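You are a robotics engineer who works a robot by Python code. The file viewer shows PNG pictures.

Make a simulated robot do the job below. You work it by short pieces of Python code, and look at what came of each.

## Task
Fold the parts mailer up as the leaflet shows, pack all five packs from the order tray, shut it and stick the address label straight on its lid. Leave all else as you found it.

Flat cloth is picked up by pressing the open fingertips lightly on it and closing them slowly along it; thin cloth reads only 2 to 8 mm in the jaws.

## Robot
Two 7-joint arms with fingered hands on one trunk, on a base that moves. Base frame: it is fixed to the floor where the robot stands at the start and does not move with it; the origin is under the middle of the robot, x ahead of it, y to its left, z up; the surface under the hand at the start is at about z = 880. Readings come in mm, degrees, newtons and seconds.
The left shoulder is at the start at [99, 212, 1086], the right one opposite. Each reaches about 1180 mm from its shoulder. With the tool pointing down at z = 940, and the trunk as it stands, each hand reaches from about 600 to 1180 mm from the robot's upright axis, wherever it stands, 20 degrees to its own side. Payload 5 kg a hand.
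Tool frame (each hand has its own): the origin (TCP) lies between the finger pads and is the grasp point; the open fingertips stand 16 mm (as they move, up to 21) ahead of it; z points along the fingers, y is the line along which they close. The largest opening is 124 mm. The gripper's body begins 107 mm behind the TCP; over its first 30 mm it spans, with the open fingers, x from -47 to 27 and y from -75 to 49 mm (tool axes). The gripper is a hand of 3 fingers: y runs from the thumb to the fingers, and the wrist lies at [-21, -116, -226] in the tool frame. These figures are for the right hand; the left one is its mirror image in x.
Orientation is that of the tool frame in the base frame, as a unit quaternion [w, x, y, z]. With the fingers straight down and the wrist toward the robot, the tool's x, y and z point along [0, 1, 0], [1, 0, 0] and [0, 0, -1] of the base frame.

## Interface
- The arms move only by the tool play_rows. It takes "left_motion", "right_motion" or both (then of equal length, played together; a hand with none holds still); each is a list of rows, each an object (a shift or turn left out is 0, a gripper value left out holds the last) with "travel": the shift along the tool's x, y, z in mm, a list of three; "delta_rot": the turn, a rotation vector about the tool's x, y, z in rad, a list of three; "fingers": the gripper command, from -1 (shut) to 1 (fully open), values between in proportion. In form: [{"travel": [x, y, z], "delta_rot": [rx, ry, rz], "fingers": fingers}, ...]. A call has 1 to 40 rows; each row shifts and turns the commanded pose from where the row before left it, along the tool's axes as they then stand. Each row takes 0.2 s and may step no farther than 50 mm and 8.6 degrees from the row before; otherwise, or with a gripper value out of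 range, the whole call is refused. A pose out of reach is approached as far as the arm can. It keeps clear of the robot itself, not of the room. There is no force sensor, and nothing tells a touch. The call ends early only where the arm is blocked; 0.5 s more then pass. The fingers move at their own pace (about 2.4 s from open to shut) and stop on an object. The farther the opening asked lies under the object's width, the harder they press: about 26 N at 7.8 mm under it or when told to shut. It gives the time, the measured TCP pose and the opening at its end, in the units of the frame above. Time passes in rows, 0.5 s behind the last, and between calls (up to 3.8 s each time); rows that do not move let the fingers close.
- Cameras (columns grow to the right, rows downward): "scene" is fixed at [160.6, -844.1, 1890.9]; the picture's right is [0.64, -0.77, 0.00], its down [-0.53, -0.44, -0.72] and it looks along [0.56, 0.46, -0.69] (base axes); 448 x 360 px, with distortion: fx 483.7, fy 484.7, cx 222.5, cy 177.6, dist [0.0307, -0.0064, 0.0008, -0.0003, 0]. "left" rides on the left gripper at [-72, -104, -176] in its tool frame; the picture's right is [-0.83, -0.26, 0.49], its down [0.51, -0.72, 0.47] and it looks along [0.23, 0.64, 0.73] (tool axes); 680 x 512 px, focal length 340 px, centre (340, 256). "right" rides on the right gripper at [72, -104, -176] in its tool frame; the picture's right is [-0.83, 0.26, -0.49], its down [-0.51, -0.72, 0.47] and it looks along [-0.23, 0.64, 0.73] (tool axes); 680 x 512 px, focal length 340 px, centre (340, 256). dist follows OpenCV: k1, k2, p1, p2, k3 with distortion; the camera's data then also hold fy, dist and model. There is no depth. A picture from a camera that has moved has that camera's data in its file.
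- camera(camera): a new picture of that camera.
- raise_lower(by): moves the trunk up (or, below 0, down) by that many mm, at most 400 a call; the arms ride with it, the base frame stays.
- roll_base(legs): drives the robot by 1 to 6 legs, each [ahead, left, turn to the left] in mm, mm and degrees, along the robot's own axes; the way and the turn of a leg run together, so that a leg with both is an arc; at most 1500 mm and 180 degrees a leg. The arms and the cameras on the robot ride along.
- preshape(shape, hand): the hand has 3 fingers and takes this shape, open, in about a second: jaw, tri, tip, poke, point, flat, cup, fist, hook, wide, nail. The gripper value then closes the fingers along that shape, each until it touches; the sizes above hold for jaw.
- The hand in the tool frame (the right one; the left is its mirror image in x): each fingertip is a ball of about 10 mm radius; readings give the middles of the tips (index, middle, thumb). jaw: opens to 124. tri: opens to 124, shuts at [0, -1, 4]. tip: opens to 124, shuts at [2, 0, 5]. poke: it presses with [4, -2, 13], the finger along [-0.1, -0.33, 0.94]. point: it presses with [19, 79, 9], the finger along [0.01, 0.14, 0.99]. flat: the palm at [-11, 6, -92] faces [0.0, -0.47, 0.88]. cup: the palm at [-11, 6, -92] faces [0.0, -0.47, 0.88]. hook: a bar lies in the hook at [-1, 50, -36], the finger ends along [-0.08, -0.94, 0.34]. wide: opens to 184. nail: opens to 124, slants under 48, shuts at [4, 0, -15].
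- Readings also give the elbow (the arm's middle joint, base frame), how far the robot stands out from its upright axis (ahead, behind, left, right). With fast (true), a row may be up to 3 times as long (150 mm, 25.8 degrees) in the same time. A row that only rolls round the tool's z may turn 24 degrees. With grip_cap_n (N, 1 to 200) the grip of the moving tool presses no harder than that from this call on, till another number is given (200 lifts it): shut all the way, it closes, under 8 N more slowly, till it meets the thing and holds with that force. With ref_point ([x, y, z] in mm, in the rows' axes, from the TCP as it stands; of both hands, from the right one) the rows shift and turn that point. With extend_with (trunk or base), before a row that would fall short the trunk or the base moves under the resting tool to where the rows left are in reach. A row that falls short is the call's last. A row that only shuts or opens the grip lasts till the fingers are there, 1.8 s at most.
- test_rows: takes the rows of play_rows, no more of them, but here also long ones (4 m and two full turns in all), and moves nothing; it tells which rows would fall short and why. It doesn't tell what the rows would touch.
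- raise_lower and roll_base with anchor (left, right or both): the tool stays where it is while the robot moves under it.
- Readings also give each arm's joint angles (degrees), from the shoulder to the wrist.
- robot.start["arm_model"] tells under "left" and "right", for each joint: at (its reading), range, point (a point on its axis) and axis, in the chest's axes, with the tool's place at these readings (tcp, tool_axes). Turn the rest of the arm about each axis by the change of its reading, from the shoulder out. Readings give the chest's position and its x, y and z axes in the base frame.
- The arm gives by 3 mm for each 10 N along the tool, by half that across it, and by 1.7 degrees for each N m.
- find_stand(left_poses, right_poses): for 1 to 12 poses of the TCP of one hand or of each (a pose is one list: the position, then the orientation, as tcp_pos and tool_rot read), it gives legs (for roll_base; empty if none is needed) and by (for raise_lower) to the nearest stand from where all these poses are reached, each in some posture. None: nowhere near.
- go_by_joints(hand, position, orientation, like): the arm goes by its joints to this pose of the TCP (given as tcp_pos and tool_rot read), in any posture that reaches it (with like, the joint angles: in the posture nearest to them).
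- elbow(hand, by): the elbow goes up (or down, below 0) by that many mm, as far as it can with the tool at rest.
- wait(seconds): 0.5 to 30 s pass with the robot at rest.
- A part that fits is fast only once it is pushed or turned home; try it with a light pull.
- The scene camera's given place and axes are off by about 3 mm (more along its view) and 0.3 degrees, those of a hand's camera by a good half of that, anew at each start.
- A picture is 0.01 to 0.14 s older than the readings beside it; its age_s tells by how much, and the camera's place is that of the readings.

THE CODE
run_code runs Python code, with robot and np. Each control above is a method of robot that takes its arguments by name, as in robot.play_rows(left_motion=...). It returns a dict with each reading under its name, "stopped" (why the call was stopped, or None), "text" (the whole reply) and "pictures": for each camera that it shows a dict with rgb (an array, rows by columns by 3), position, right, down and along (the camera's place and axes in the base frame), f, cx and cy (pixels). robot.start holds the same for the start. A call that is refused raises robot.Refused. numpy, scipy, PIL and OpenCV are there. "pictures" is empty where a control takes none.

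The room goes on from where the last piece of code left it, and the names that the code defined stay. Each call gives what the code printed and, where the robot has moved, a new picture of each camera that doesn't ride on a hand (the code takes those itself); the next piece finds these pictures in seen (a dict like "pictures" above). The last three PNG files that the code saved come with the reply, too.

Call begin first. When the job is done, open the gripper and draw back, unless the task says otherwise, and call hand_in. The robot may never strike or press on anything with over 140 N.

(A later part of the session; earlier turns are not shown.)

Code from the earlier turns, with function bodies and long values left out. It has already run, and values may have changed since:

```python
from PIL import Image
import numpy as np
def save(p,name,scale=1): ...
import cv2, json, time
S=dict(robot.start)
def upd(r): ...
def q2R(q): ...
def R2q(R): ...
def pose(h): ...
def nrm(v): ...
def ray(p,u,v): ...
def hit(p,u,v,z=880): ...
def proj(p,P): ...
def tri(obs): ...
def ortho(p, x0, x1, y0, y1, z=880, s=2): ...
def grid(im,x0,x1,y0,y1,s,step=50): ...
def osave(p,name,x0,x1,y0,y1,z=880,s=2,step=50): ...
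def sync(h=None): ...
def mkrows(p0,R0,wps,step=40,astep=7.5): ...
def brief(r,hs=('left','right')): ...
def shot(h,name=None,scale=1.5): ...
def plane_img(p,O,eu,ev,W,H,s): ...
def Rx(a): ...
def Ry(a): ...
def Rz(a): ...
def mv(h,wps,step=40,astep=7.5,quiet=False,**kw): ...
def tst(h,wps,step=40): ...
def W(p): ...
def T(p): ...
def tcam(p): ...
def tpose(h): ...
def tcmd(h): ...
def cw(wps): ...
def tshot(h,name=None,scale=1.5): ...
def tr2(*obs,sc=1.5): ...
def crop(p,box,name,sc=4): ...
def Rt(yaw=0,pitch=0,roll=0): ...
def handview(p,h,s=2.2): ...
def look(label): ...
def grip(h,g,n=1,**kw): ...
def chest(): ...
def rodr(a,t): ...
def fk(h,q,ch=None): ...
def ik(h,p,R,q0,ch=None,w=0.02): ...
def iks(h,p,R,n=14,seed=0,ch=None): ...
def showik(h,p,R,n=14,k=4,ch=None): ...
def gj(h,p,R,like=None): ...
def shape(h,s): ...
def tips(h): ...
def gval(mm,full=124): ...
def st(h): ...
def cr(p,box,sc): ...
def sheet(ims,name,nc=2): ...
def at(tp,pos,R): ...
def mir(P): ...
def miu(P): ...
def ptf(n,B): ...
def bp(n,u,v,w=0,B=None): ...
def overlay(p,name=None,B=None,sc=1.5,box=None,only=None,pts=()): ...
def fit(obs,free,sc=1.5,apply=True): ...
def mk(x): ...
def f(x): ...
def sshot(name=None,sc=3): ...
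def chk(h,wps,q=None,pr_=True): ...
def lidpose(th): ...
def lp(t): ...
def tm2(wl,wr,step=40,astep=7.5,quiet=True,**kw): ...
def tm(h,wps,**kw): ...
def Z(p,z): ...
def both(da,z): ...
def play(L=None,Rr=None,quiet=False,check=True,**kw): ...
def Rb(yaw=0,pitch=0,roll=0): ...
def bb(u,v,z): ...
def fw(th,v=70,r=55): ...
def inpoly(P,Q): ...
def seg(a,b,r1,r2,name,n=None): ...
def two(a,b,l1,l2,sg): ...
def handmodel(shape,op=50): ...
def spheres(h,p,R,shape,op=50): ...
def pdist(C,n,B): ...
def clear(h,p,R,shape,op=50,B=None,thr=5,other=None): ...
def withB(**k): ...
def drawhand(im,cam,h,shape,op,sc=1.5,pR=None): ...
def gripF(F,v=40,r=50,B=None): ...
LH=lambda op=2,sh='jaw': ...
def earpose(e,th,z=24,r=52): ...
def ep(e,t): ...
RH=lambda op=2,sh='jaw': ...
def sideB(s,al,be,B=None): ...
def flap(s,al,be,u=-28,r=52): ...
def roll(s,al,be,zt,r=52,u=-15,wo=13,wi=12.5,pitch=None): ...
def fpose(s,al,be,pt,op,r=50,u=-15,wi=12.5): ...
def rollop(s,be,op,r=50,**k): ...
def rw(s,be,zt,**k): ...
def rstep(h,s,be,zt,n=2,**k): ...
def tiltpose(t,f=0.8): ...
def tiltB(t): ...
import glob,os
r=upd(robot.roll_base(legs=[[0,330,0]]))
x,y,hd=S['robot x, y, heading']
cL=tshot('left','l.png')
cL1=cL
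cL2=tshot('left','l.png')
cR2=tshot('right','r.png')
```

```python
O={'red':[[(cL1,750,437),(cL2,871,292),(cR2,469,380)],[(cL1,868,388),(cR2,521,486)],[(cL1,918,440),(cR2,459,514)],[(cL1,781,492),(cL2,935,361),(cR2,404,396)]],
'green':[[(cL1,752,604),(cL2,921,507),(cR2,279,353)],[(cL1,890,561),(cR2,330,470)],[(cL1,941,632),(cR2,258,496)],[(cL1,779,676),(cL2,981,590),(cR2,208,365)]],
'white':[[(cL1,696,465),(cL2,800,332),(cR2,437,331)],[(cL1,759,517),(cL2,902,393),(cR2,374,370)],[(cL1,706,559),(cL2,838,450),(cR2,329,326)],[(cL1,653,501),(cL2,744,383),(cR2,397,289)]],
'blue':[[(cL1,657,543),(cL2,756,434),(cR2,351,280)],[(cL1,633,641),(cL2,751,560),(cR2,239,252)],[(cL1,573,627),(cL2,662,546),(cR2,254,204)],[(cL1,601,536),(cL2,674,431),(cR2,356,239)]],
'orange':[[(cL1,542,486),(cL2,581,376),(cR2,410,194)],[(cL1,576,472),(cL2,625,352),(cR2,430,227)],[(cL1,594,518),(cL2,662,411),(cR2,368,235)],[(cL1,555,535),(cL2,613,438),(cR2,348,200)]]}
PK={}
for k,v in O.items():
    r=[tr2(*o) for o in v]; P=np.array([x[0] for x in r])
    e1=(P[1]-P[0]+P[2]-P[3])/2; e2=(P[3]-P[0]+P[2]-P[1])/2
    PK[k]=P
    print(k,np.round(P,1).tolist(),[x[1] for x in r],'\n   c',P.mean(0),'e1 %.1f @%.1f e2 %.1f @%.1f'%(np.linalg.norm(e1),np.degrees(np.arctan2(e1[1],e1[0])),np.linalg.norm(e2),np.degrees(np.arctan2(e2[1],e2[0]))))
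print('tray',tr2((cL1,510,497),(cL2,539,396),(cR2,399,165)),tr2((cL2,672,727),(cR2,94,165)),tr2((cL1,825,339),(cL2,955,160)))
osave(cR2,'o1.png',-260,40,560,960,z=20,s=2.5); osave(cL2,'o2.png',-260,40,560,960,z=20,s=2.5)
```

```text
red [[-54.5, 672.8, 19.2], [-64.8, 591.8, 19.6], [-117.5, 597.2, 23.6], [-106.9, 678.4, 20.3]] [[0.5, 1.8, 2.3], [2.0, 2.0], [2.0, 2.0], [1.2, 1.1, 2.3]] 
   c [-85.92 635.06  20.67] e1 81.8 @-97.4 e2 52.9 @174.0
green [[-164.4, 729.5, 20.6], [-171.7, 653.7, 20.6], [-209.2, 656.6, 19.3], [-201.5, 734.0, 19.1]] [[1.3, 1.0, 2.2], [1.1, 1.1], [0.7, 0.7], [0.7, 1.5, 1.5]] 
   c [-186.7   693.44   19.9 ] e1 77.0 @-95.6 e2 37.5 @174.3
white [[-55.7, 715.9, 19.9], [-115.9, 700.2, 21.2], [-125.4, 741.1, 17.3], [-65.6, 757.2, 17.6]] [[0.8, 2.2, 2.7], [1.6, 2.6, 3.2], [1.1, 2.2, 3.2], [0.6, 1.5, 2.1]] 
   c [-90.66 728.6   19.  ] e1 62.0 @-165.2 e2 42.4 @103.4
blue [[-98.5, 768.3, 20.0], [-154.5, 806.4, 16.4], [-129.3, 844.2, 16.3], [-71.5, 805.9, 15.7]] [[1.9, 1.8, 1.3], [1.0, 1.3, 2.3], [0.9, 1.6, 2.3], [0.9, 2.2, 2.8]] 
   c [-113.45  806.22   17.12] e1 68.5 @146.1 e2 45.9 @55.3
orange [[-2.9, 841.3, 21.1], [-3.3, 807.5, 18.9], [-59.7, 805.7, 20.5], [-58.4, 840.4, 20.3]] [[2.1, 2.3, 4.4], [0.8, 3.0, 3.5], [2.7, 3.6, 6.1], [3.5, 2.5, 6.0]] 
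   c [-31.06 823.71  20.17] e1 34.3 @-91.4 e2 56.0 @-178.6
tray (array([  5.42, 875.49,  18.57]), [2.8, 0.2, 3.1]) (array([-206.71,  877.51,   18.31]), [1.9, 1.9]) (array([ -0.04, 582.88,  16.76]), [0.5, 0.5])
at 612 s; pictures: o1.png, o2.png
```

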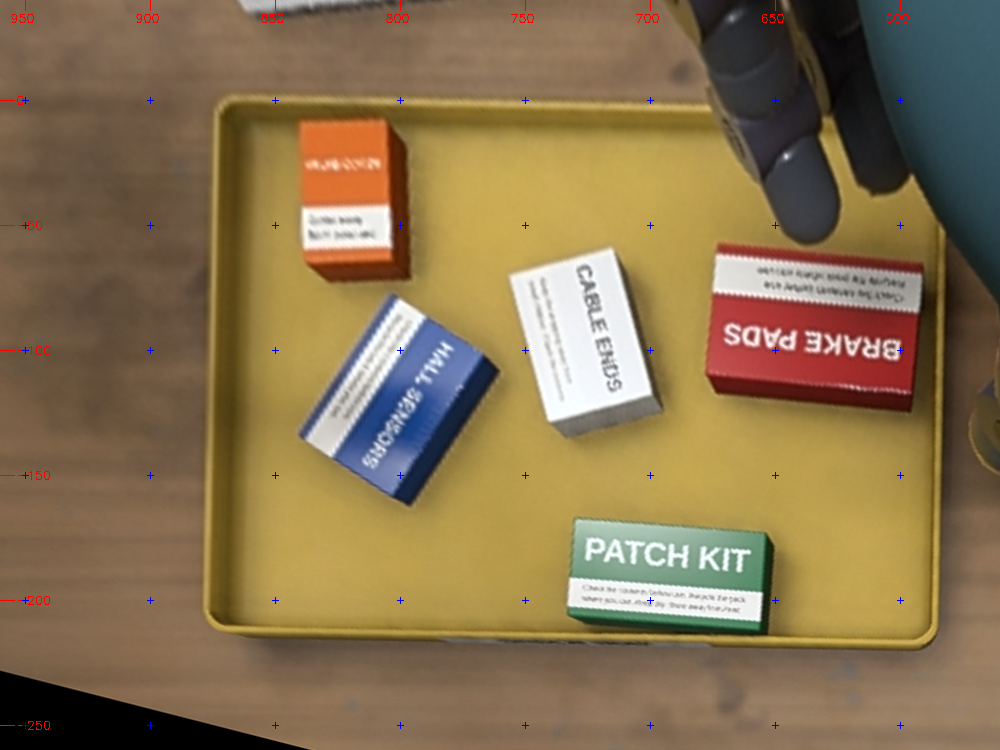

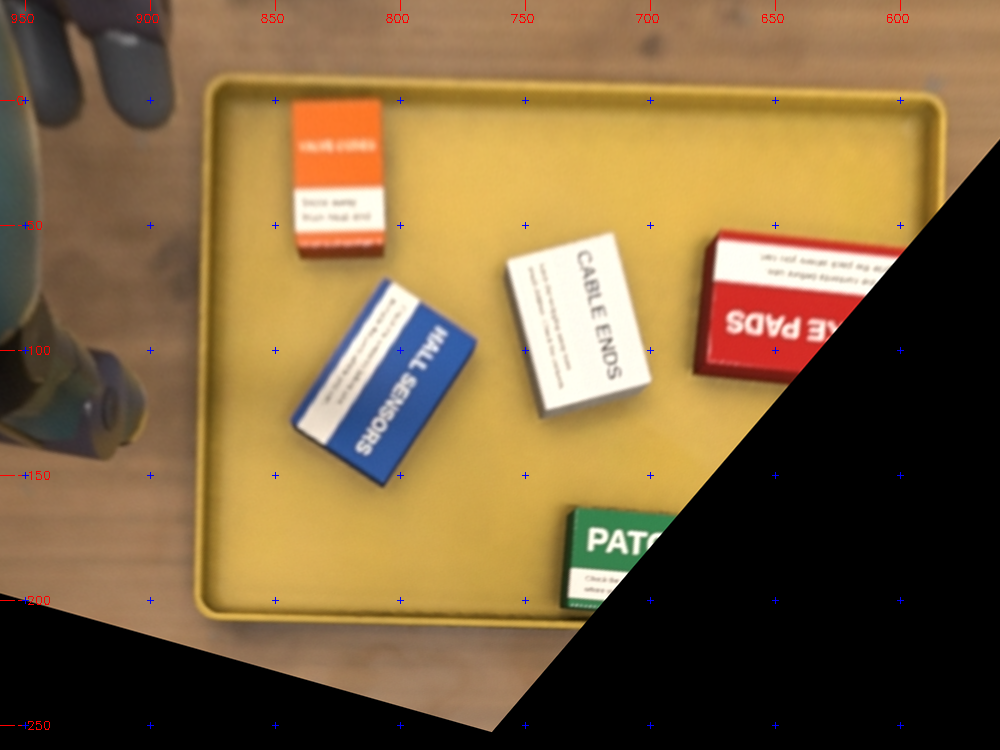

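```python
for k,v in O.items():
    r=[tr2(*[x for x in o if x[0] is not cR2]) for o in v if sum(x[0] is not cR2 for x in o)>1]
    print(k,[np.round(x[0],1).tolist() for x in r],[x[1][0] for x in r])
tm('right',[(np.array([-260,350,170.]),Rt(20,0),gval(60)),(np.array([-290,-20,170.]),Rt(0,0),gval(60)),(np.array([-270,-260,170.]),Rt(-10,0),gval(60))]); st('right')
cS=sshot(); overlay(cS,'s.png',sc=6,box=(110,160,280,355))
for yaw,u,v,op in ((-90,0,-36,66),(-90,-5,38,58),(-80,0,-36,66),(-80,0,38,58)):
    print(yaw,u,v,clear('left',bb(u,v,20),Rb(yaw,0),'jaw',op,thr=12),'|',clear('left',bb(u,v,90),Rb(yaw,0),'jaw',op,thr=12))
print(tst('left',cw([(np.array([-86,635,100.]),Rt(-7)),(np.array([-86,635,20.]),Rt(-7)),(np.array([-86,635,130.]),Rt(-7)),(np.array([-170,300,140.]),Rt(-50)),(bb(-10,-36,130),Rb(-90)),(bb(0,-36,20),Rb(-90))]))['text'][:200])
print(tst('left',cw([(np.array([-113,806,100.]),Rt(56)),(np.array([-113,806,20.]),Rt(56))]))['text'][:300])
```

```text
red [[-53.2, 672.5, 19.3], [-106.0, 678.4, 21.1]] [0.7, 0.0]
green [[-163.1, 729.3, 20.1], [-200.9, 734.1, 19.9]] [0.3, 0.9]
white [[-55.3, 715.9, 21.7], [-111.0, 698.2, 14.7], [-124.0, 741.0, 18.1], [-64.7, 757.0, 18.0]] [0.9, 0.5, 0.6, 0.5]
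blue [[-93.2, 767.9, 10.7], [-153.0, 806.4, 15.7], [-128.6, 844.0, 17.5], [-67.4, 806.2, 11.6]] [0.7, 0.1, 0.6, 0.5]
orange [[-1.2, 841.0, 22.5], [-2.6, 807.2, 20.7], [-53.4, 805.9, 16.7], [-55.9, 840.2, 22.0]] [0.1, 1.3, 0.1, 0.6]
right tcp [-268.74 -261.13  168.7 ] err [ 1.26 -1.13 -1.3 ] rot err [0.   0.   0.04] open 58.0 tips [[-227.3, -259.0, 163.8], [-233.4, -284.0, 163.9], [-308.3, -255.2, 165.1]] elb [-821. -354.  405.]
-90 0 -36 iT-base:4 mT-base:4 tT-base:6 wrist-lid:-11 wrist-tuck:-17 wrist-wL:1 i1-iR:10 i2-iR:10 m1-iR:10 m2-iR:10 iT-table:6 mT-table:6 tT-table:8 | root-tuck:7 wrist-tuck:-13
-90 -5 38 iT-base:4 mT-base:4 tT-base:6 wrist-lid:9 wrist-tuck:8 wrist-wL:6 t1-sL:5 t2-sL:9 t1-iL:4 t2-iL:6 t3-iL:10 iT-table:6 mT-table:6 tT-table:8 | 
-80 0 -36 iT-base:4 mT-base:4 tT-base:6 wrist-lid:8 wrist-tuck:3 i1-iR:9 i2-iR:9 iT-table:6 mT-table:6 tT-table:8 | wrist-tuck:5
-80 0 38 iT-base:4 mT-base:4 tT-base:6 t1-sL:7 t2-sL:10 t1-iL:5 t2-iL:8 t3-iL:11 iT-table:6 mT-table:6 tT-table:8 | 
every row is in reach
left fingertips at the last pose, as now bent (base frame): [[575.0, -428.0, 895.0], [598.0, -434.0, 895.0], [603.0, -353.0, 897.0]]
every row is in reach
left fingertips at the last pose, as now bent (base frame): [[575.0, -428.0, 895.0], [598.0, -434.0, 895.0], [603.0, -353.0, 897.0]]
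every row is in reach
left fingertips at the last pose, as now bent (base frame): [[854.0, 459.0, 896.0], [839.0, 477.0, 896.0], [790.0, 412.0, 898.0]]
every row is in reach
left fingertips at the last pose, as now bent (base frame): [[854.0, 459.0, 896.0], [839.0, 477.0, 896.0], [790.0, 412.0, 898.0]]
at 618 s; pictures: scene, s.png
```

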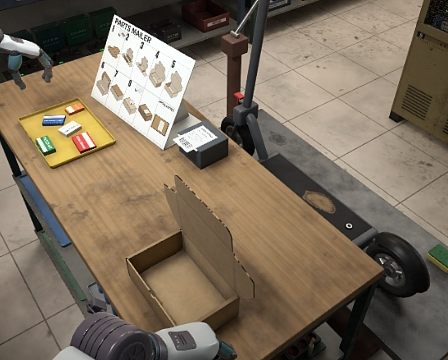

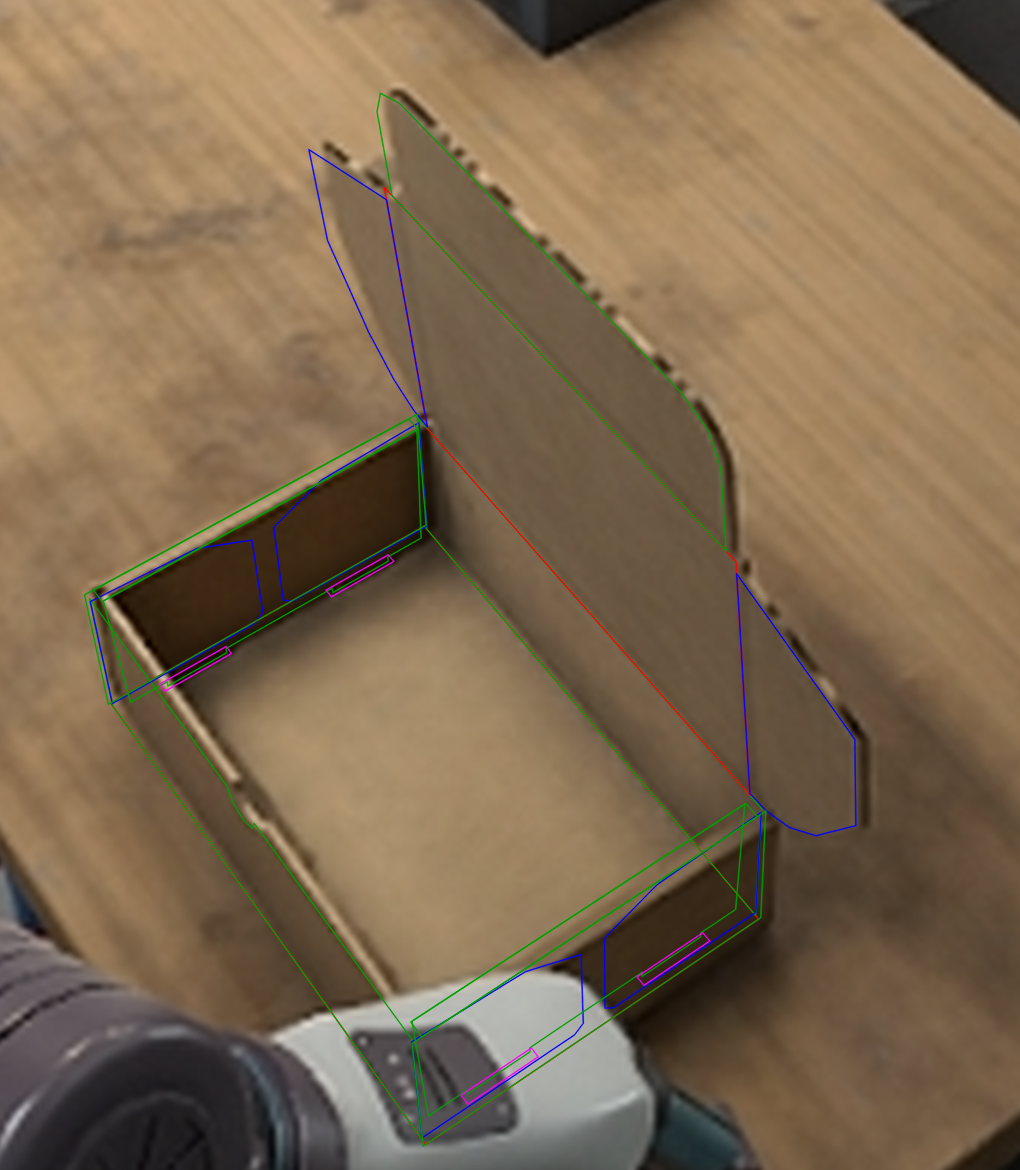

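```python
def pkdraw(c,name,c0,yaw,L,Wd,z,sc=1.5,box=None):
    im=np.array(Image.fromarray(np.asarray(c['rgb']).astype(np.uint8)).resize((int(680*sc),int(512*sc)),Image.LANCZOS))
    P=np.array([Z(np.r_[c0[:2],0]+Rz(yaw)@np.array([x*Wd/2,y*L/2,0]),z) for x,y in((1,1),(1,-1),(-1,-1),(-1,1))])
    uv=(proj(c,P)+.5)*sc-.5; cv2.polylines(im,[(uv*8).astype(np.int32)],True,(0,255,255),1,cv2.LINE_AA,3)
    if box: im=im[int(box[1]*sc):int(box[3]*sc),int(box[0]*sc):int(box[2]*sc)]
    Image.fromarray(im).save(name)
cr_red=np.array([-84.5,635,0]); 
tm('left',[(Z(cr_red,130),Rt(-7.4),gval(72)),(Z(cr_red,60),Rt(-7.4),gval(72))]); st('left'); print(np.round(S['left_joint angles']))
cL=tshot('left'); pkdraw(cL,'l.png',cr_red,-7.4,82,53,20.5)
```

```text
left tcp [-84.43 632.75  59.9 ] err [ 0.07 -2.25 -0.1 ] rot err [ 0.09 -0.24 -0.24] open 70.7 tips [[-41.0, 618.8, 54.8], [-37.2, 643.0, 54.4], [-131.2, 638.1, 56.0]] elb [-537.  943.  227.]
[ 85.  61. -57. 110.  54. -69.  38.]
at 621 s; pictures: scene, l.png
```

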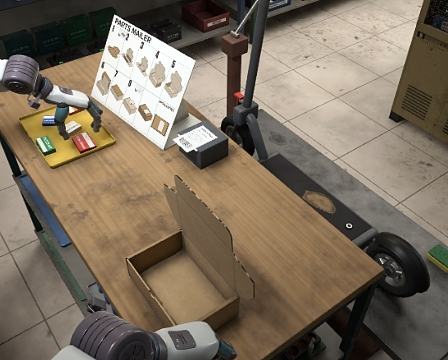

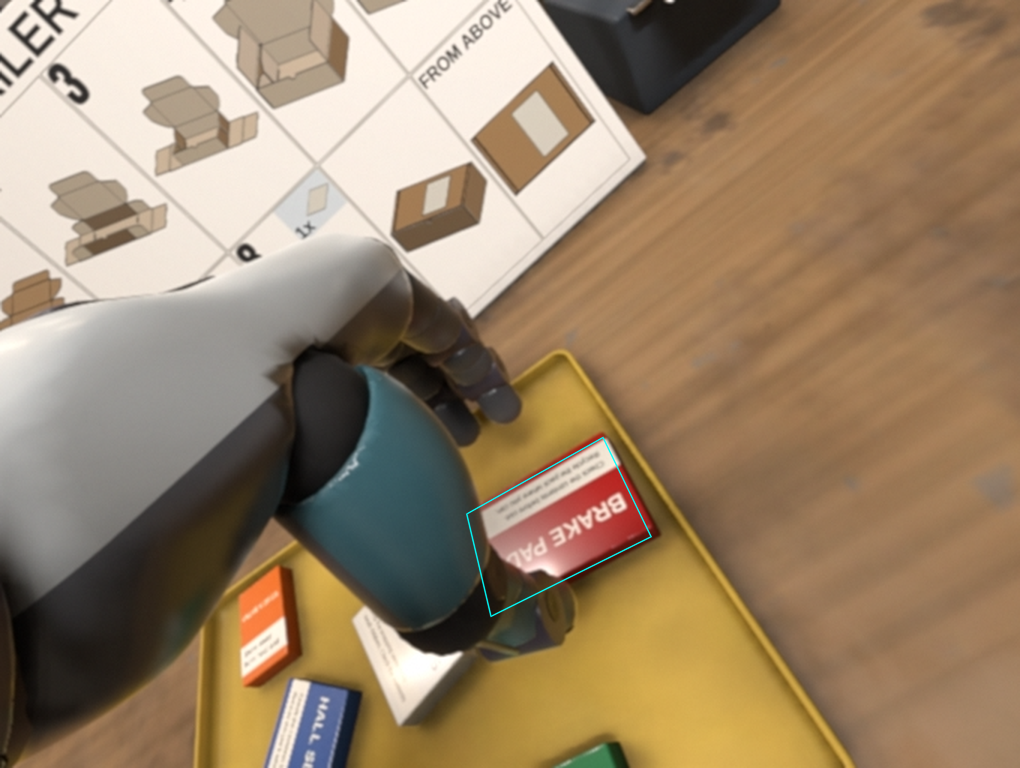

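```python
def down(h,p,R,zs,g=None):
    for z in zs:
        tm(h,[(Z(p,z),R,g)],step=15); print(z,'->',np.round(tpose(h)[0],1),np.round(np.array(tips(h))[:,2],1))
cr_red=np.array([-84,635,0]); R=Rt(-7.4)
down('left',cr_red,R,(26,21,19))
grip('left',-1,2,grip_cap_n=14); st('left')
tm('left',[(Z(cr_red,50),R,-1)],step=10); st('left')
cL=tshot('left','l.png')
```

```text
26 -> [-84.9 631.5  26.1] [20.9 20.6 22.3]
21 -> [-84.4 632.3  22.4] [17.2 16.9 18.6]
19 -> [-83.9 634.1  19.3] [14.1 13.8 15.4]
left tcp [-83.88 633.91  19.8 ] err [ 0.12 -1.09  0.8 ] rot err [ 0.02 -0.32 -0.24] open 50.6 tips [[-52.0, 621.6, 14.1], [-47.9, 645.5, 14.5], [-122.2, 638.7, 15.7]] elb [-543.  943.  215.]
left tcp [-85.68 631.94  49.4 ] err [-1.68 -3.06 -0.6 ] rot err [ 0.16  0.01 -0.24] open 47.0 tips [[-53.3, 619.2, 43.9], [-51.2, 643.7, 44.9], [-122.2, 636.5, 46.0]] elb [-541.  944.  223.]
at 625 s; pictures: scene, l.png
```

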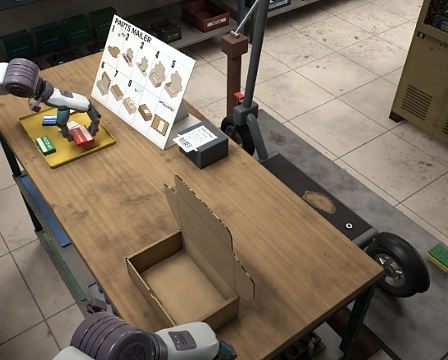

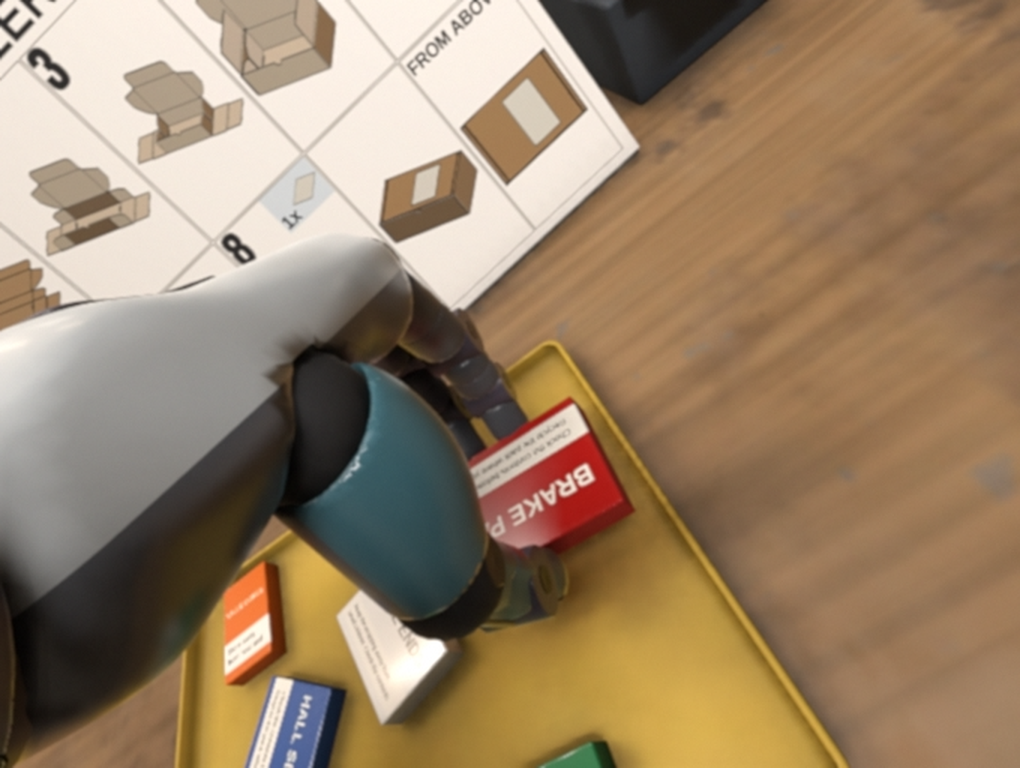

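```python
Rp=Rb(-75)
def carry(tgt,g=-1,z=120):
    p,R=tcmd('left')
    tm('left',[(Z(p,z),R,g),(np.array([-165,300,z+5.]),Rt(-50),g),(Z(tgt+[-14,0,0],z),Rp,g)],step=35)
tA=bb(-3,-36,0)
print(clear('left',Z(tA,20),Rp,'jaw',66,thr=12),'|',clear('left',Z(tA,70),Rp,'jaw',66,thr=12))
carry(tA); st('left'); print(np.round(S['left_joint angles']))
cL=tshot('left'); overlay(cL,'l.png',only=['F','B','sL','sR','base'])
cR=tshot('right'); overlay(cR,'r.png',only=['F','B','sL','sR','base'])
```

```text
iT-base:4 mT-base:4 tT-base:6 i1-iR:9 i2-iR:9 iT-table:6 mT-table:6 tT-table:8 | 
left tcp [-158.1   -54.94  118.4 ] err [ 0.98 -0.41 -1.6 ] rot err [ 0.14 -0.08 -0.04] open 46.9 tips [[-157.6, -89.7, 112.8], [-134.2, -82.4, 113.9], [-167.6, -19.4, 115.1]] elb [-302.  474.  257.]
[105.  -4. -74.  76.  72. -66.   1.]
at 631 s; pictures: scene, l.png, r.png
```

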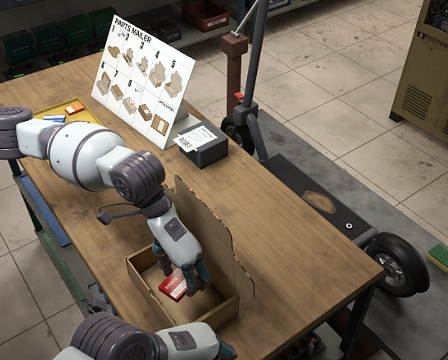

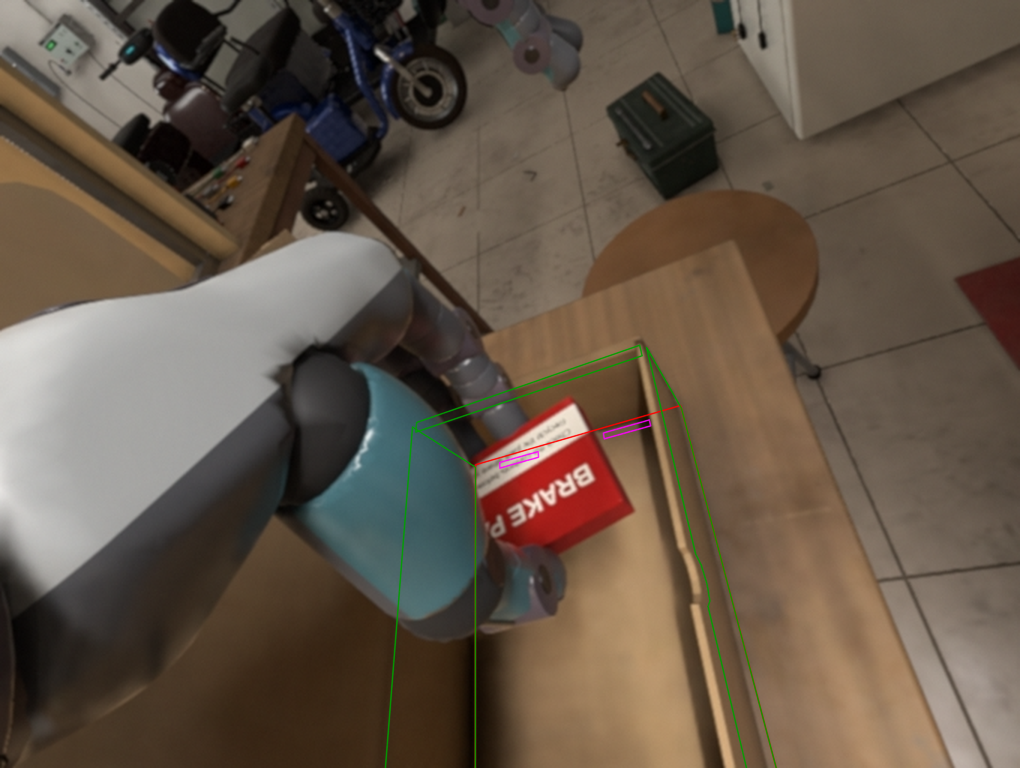

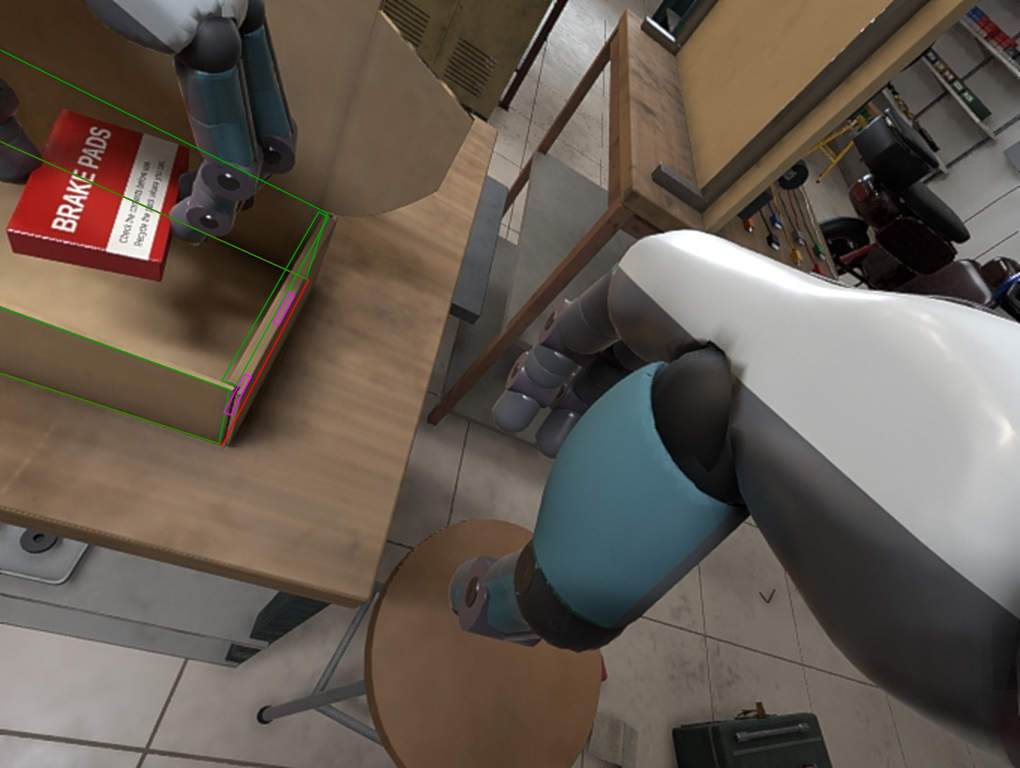

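```python
tm('left',[(Z(tA+[-5,0,0],60),Rp,-1)],step=25)
down('left',tA,Rp,(28,22.5,20.5))
grip('left',gval(62),3); st('left')
tm('left',[(Z(tA+[-3,0,0],50),Rp,None),(Z(tA+[-14,0,0],120),Rp,None)],step=25)
cR=tshot('right'); overlay(cR,'r.png',only=['F','B','sL','sR'])
# over the blue pack
cb=np.array([-112.5,806,0]); Rbl=Rt(55.7)
tm('left',[(np.array([-165,300,125.]),Rt(-50),gval(64)),(np.array([-130,640,120.]),Rt(0),gval(64)),(Z(cb,110),Rbl,gval(64)),(Z(cb,55),Rbl,gval(64))]); st('left'); print(np.round(S['left_joint angles']))
cL=tshot('left'); pkdraw(cL,'l.png',cb,55.7,68,46,17)
```

```text
28 -> [-146.   -55.9   28.8] [23.2 24.3 25.5]
22.5 -> [-147.6  -56.2   22.2] [16.7 17.7 18.8]
20.5 -> [-146.3  -56.2   19.5] [14.  15.1 15.5]
left tcp [-146.33  -56.07   19.8 ] err [-1.24 -1.53 -0.7 ] rot err [ 0.03 -0.11 -0.04] open 61.6 tips [[-145.0, -98.1, 13.9], [-120.1, -91.8, 14.4], [-157.1, -15.7, 15.6]] elb [-305.  479.  257.]
left tcp [-111.53  803.9    52.8 ] err [ 0.97 -2.1  -2.2 ] rot err [ 0.23 -0.04 -0.2 ] open 63.0 tips [[-80.0, 833.6, 47.9], [-101.7, 847.2, 47.6], [-135.0, 769.3, 48.4]] elb [-556.  969.  319.]
[108.  68. -88. 107.  48. -89.  97.]
at 643 s; pictures: scene, r.png, l.png
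```

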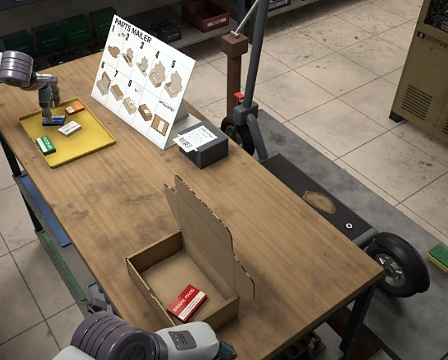

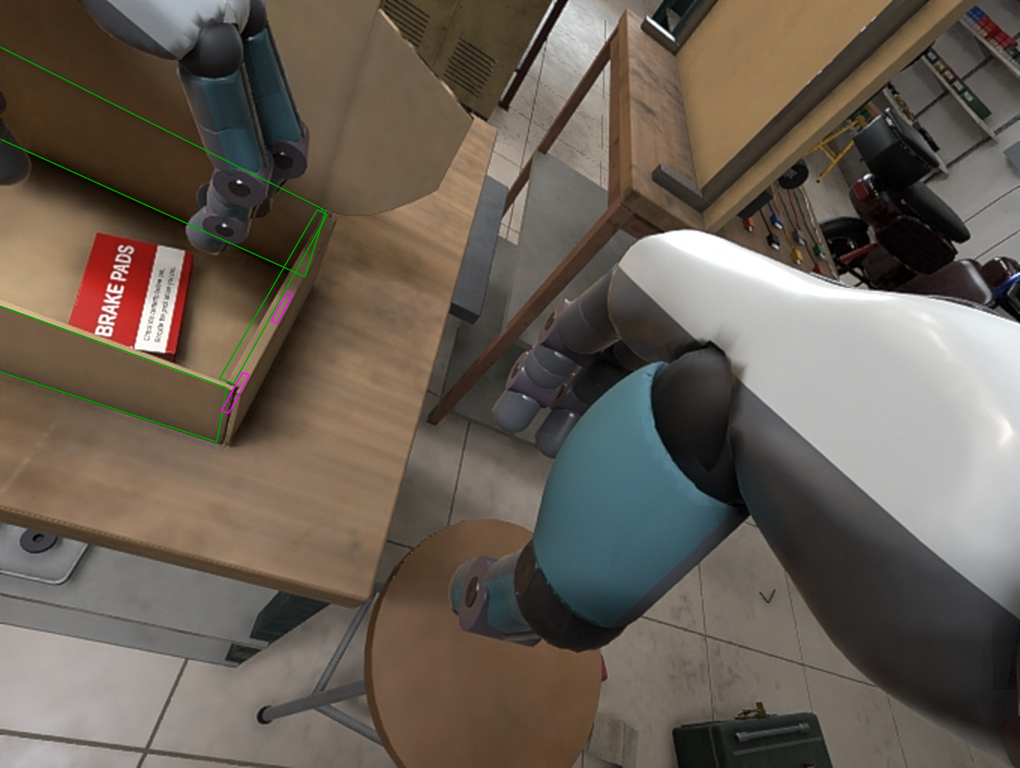

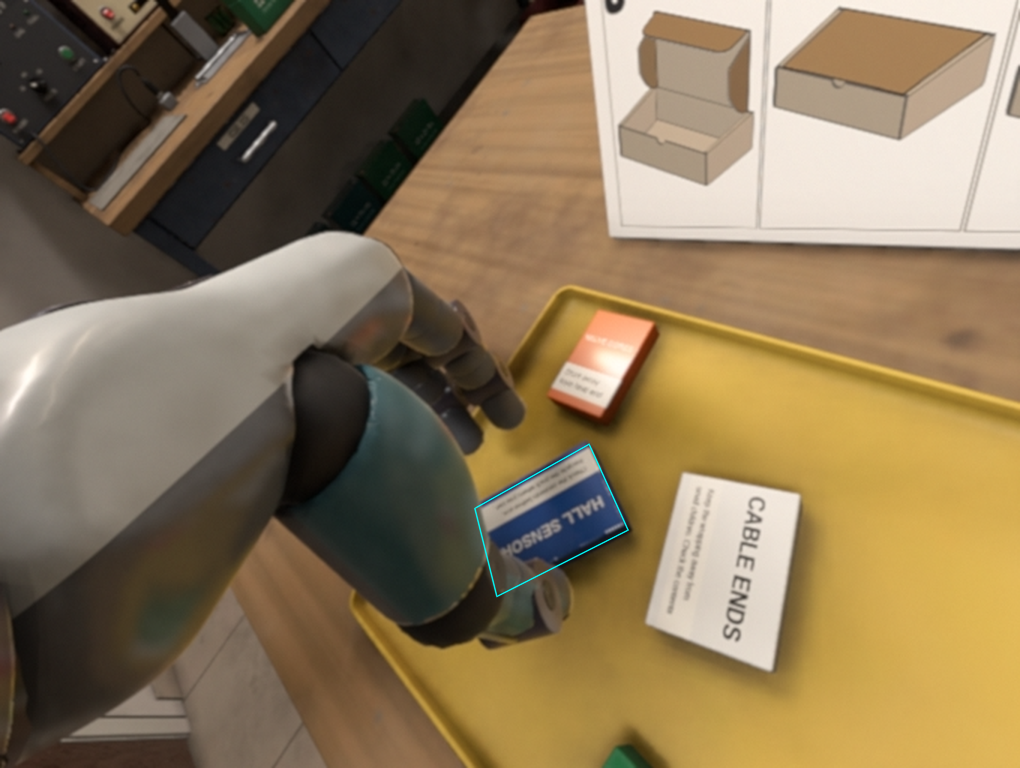

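```python
cLw=cL
cb=np.array([-112.3,807.5,0])
down('left',cb,Rbl,(27,22,20))
z=tpose('left')[0][2]
if z>19.6: down('left',cb,Rbl,(20-(z-19),))
grip('left',-1,3,grip_cap_n=14); st('left')
tm('left',[(Z(cb,50),Rbl,-1)],step=10); st('left')
cL=tshot('left','l.png')
```

```text
27 -> [-112.3  803.8   26. ] [21.1 20.8 21.6]
22 -> [-112.4  805.7   20.5] [15.6 15.3 16.1]
20 -> [-112.1  804.    20.5] [15.6 15.3 16.1]
18.500000000000004 -> [-112.6  804.1   20.3] [15.5 16.  15.9]
left tcp [-112.53  803.77   20.8 ] err [-0.23 -3.73  2.3 ] rot err [-0.18 -0.32 -0.2 ] open 39.6 tips [[-88.7, 822.1, 15.9], [-109.8, 835.4, 15.1], [-132.1, 775.5, 16.3]] elb [-556.  968.  314.]
left tcp [-112.09  805.83   50.  ] err [ 0.21 -1.67  0.  ] rot err [-0.   0.  -0.2] open 38.7 tips [[-89.6, 824.7, 44.3], [-109.4, 837.5, 44.4], [-130.7, 779.2, 46.8]] elb [-558.  974.  321.]
at 649 s; pictures: scene, l.png
```

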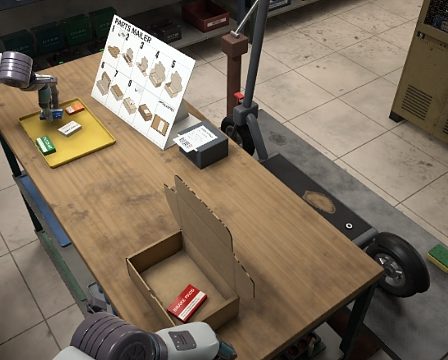

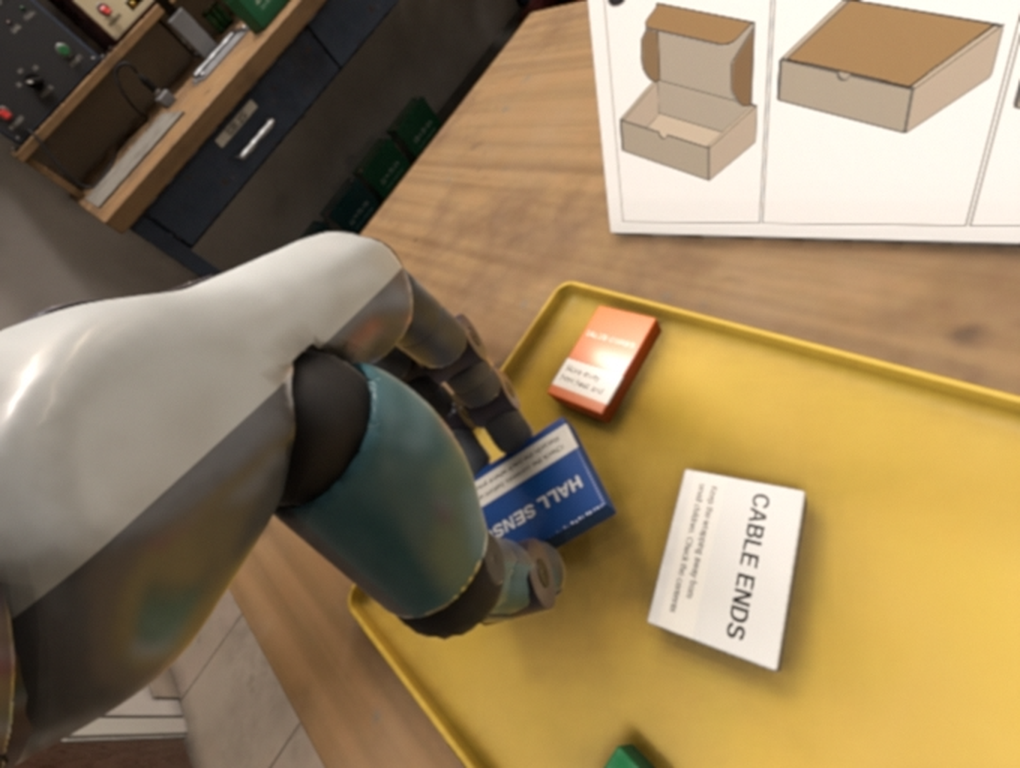

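```python
tB=bb(-10,39,0)
print(clear('left',Z(tB,20),Rp,'jaw',52,thr=10))
tm('left',[(Z(cb,110),Rbl,-1),(np.array([-130,640,120.]),Rt(0),-1)],step=30)
carry(tB); st('left')
cL=tshot('left'); overlay(cL,'l.png',only=['F','B','sL','sR'])
print(S['left_opening'])
if S['left_opening']>35:
    tm('left',[(Z(tB+[-3,0,0],60),Rp,-1)],step=25)
    down('left',tB,Rp,(28,22.5,21))
    cL=tshot('left'); overlay(cL,'l2.png',only=['F','B','sL','sR'])
```

```text
iT-base:4 mT-base:4 tT-base:6 t1-sL:8 t1-iL:7 t2-iL:9 iT-table:6 mT-table:6 tT-table:8
left tcp [-166.85   17.28  118.5 ] err [-1.29 -3.23 -1.5 ] rot err [0.28 0.31 0.07] open 37.9 tips [[-167.6, -10.3, 113.9], [-144.7, -5.4, 112.7], [-174.0, 50.1, 114.2]] elb [-291.  562.  325.]
37.9
28 -> [-151.6   19.    26.9] [22.4 21.4 22.3]
22.5 -> [-152.2   18.3   21.5] [17.  16.  17.4]
21 -> [-152.5   18.3   21.2] [16.8 15.8 17.1]
at 659 s; pictures: scene, l.png, l2.png
```

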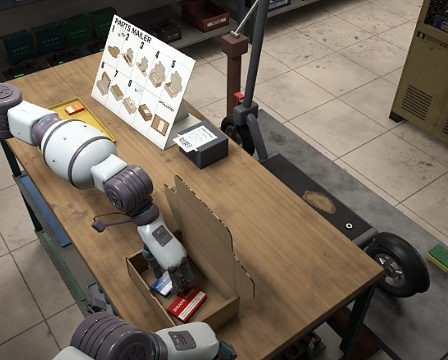

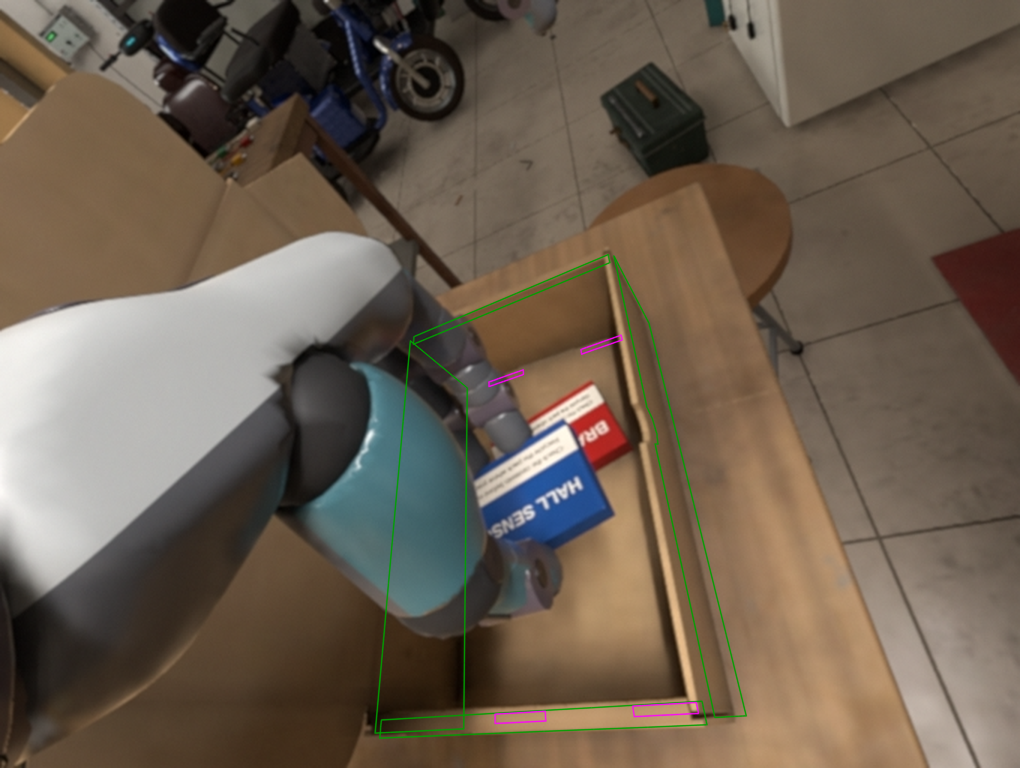

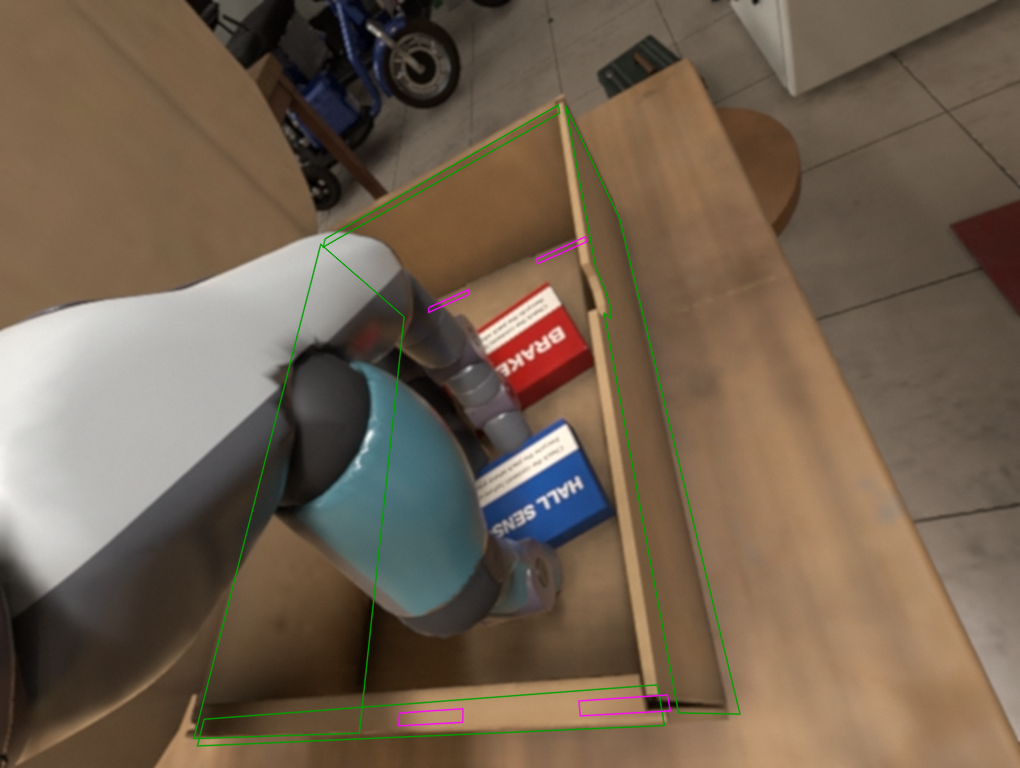

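```python
down('left',tB,Rp,(19.8,))
grip('left',gval(52),3); st('left')
tm('left',[(Z(tB+[-3,0,0],50),Rp,None),(Z(tB+[-14,0,0],120),Rp,None)],step=25)
def quad(c,px,z,sc=1.5):
    P=np.array([hit(c,(u+.5)/sc-.5,(v+.5)/sc-.5,z) for u,v in px]); e1=(P[1]-P[0]+P[2]-P[3])/2; e2=(P[3]-P[0]+P[2]-P[1])/2
    print('c',P.mean(0),'e1 %.1f @%.1f e2 %.1f @%.1f'%(np.linalg.norm(e1),np.degrees(np.arctan2(e1[1],e1[0])),np.linalg.norm(e2),np.degrees(np.arctan2(e2[1],e2[0])))); return P
quad(cLw,[(683,473),(802,493),(774,670),(647,623)],19); quad(cLw,[(599,310),(656,321),(608,411),(549,390)],20)
cw_=np.array([-90,729.5,0]); Rw=Rt(-75.5)
tm('left',[(np.array([-165,300,125.]),Rt(-60),gval(60)),(Z(cw_,110),Rw,gval(60)),(Z(cw_,55),Rw,gval(60))]); st('left'); print(np.round(S['left_joint angles']))
cL=tshot('left'); pkdraw(cL,'l.png',cw_,-75.5,62,42,19)
```

```text
19.8 -> [-152.6   18.2   21. ] [16.7 15.7 16.7]
left tcp [-152.24   17.65   20.6 ] err [-0.68 -2.86  0.8 ] rot err [-0.31 -0.19  0.07] open 52.3 tips [[-150.5, -17.8, 15.3], [-128.5, -15.9, 15.2], [-161.3, 51.9, 16.1]] elb [-299.  559.  271.]
c [-88.87 729.27  19.  ] e1 43.7 @-74.4 e2 61.1 @-165.0
c [-27.79 823.79  20.  ] e1 36.2 @-86.9 e2 53.0 @-178.2
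left tcp [-89.37 729.3   52.7 ] err [ 0.63 -0.2  -2.3 ] rot err [-0.03  0.11  0.06] open 57.6 tips [[-87.4, 689.2, 47.6], [-65.3, 695.5, 47.8], [-99.2, 768.9, 49.3]] elb [-526.  955.  299.]
[103.  64. -78.  83. 116. -69. -64.]
at 667 s; pictures: scene, l.png
```

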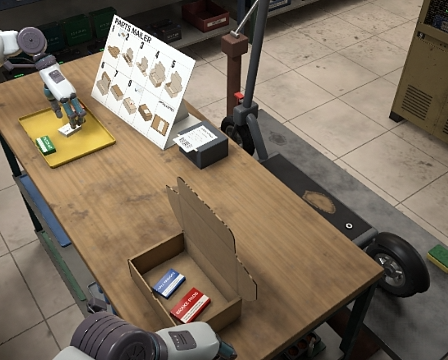

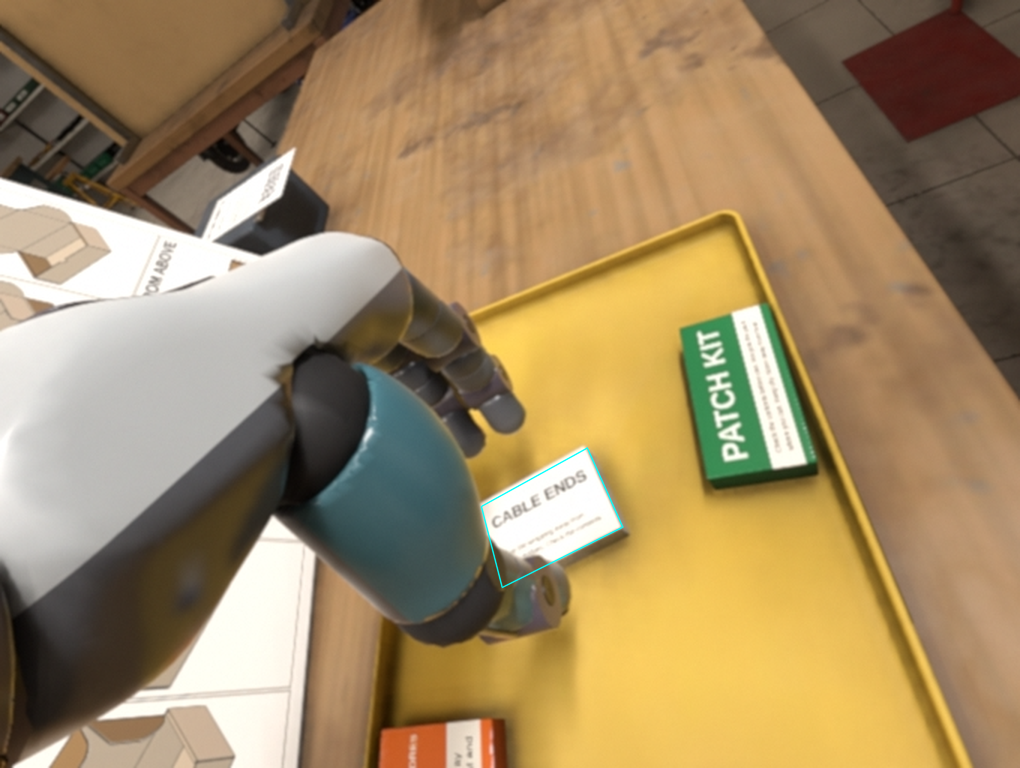

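```python
cLg=cL; quad(cLg,[(681,329),(767,304),(816,462),(707,479)],20)
down('left',cw_,Rw,(27,22,20.5))
grip('left',-1,3,grip_cap_n=14); st('left')
tm('left',[(Z(cw_,50),Rw,-1)],step=10); st('left')
cL=tshot('left','l.png')
cR=tshot('right'); overlay(cR,'r.png',only=['F','B','sL','sR','wR'])
cS=sshot(); overlay(cS,'s.png',sc=6,box=(110,160,280,355))
```

```text
c [-186.95  693.72   20.  ] e1 39.0 @175.6 e2 77.0 @84.9
27 -> [-90.  728.5  23.8] [18.6 18.8 20.5]
22 -> [-90.4 727.8  20.2] [15.2 15.4 16.7]
20.5 -> [-90.3 727.7  20.1] [14.5 15.1 16.7]
left tcp [-90.41 727.62  20.6 ] err [-0.41 -1.88  0.1 ] rot err [0.11 0.03 0.18] open 37.9 tips [[-92.1, 697.5, 15.5], [-67.8, 705.2, 16.4], [-98.5, 760.9, 16.8]] elb [-525.  951.  290.]
left tcp [-90.15 727.37  48.8 ] err [-0.15 -2.13 -1.2 ] rot err [ 0.14 -0.08 -0.05] open 37.9 tips [[-90.8, 699.2, 44.3], [-67.6, 704.9, 44.7], [-98.0, 757.9, 45.6]] elb [-526.  952.  298.]
at 671 s; pictures: scene, l.png, r.png, s.png
```

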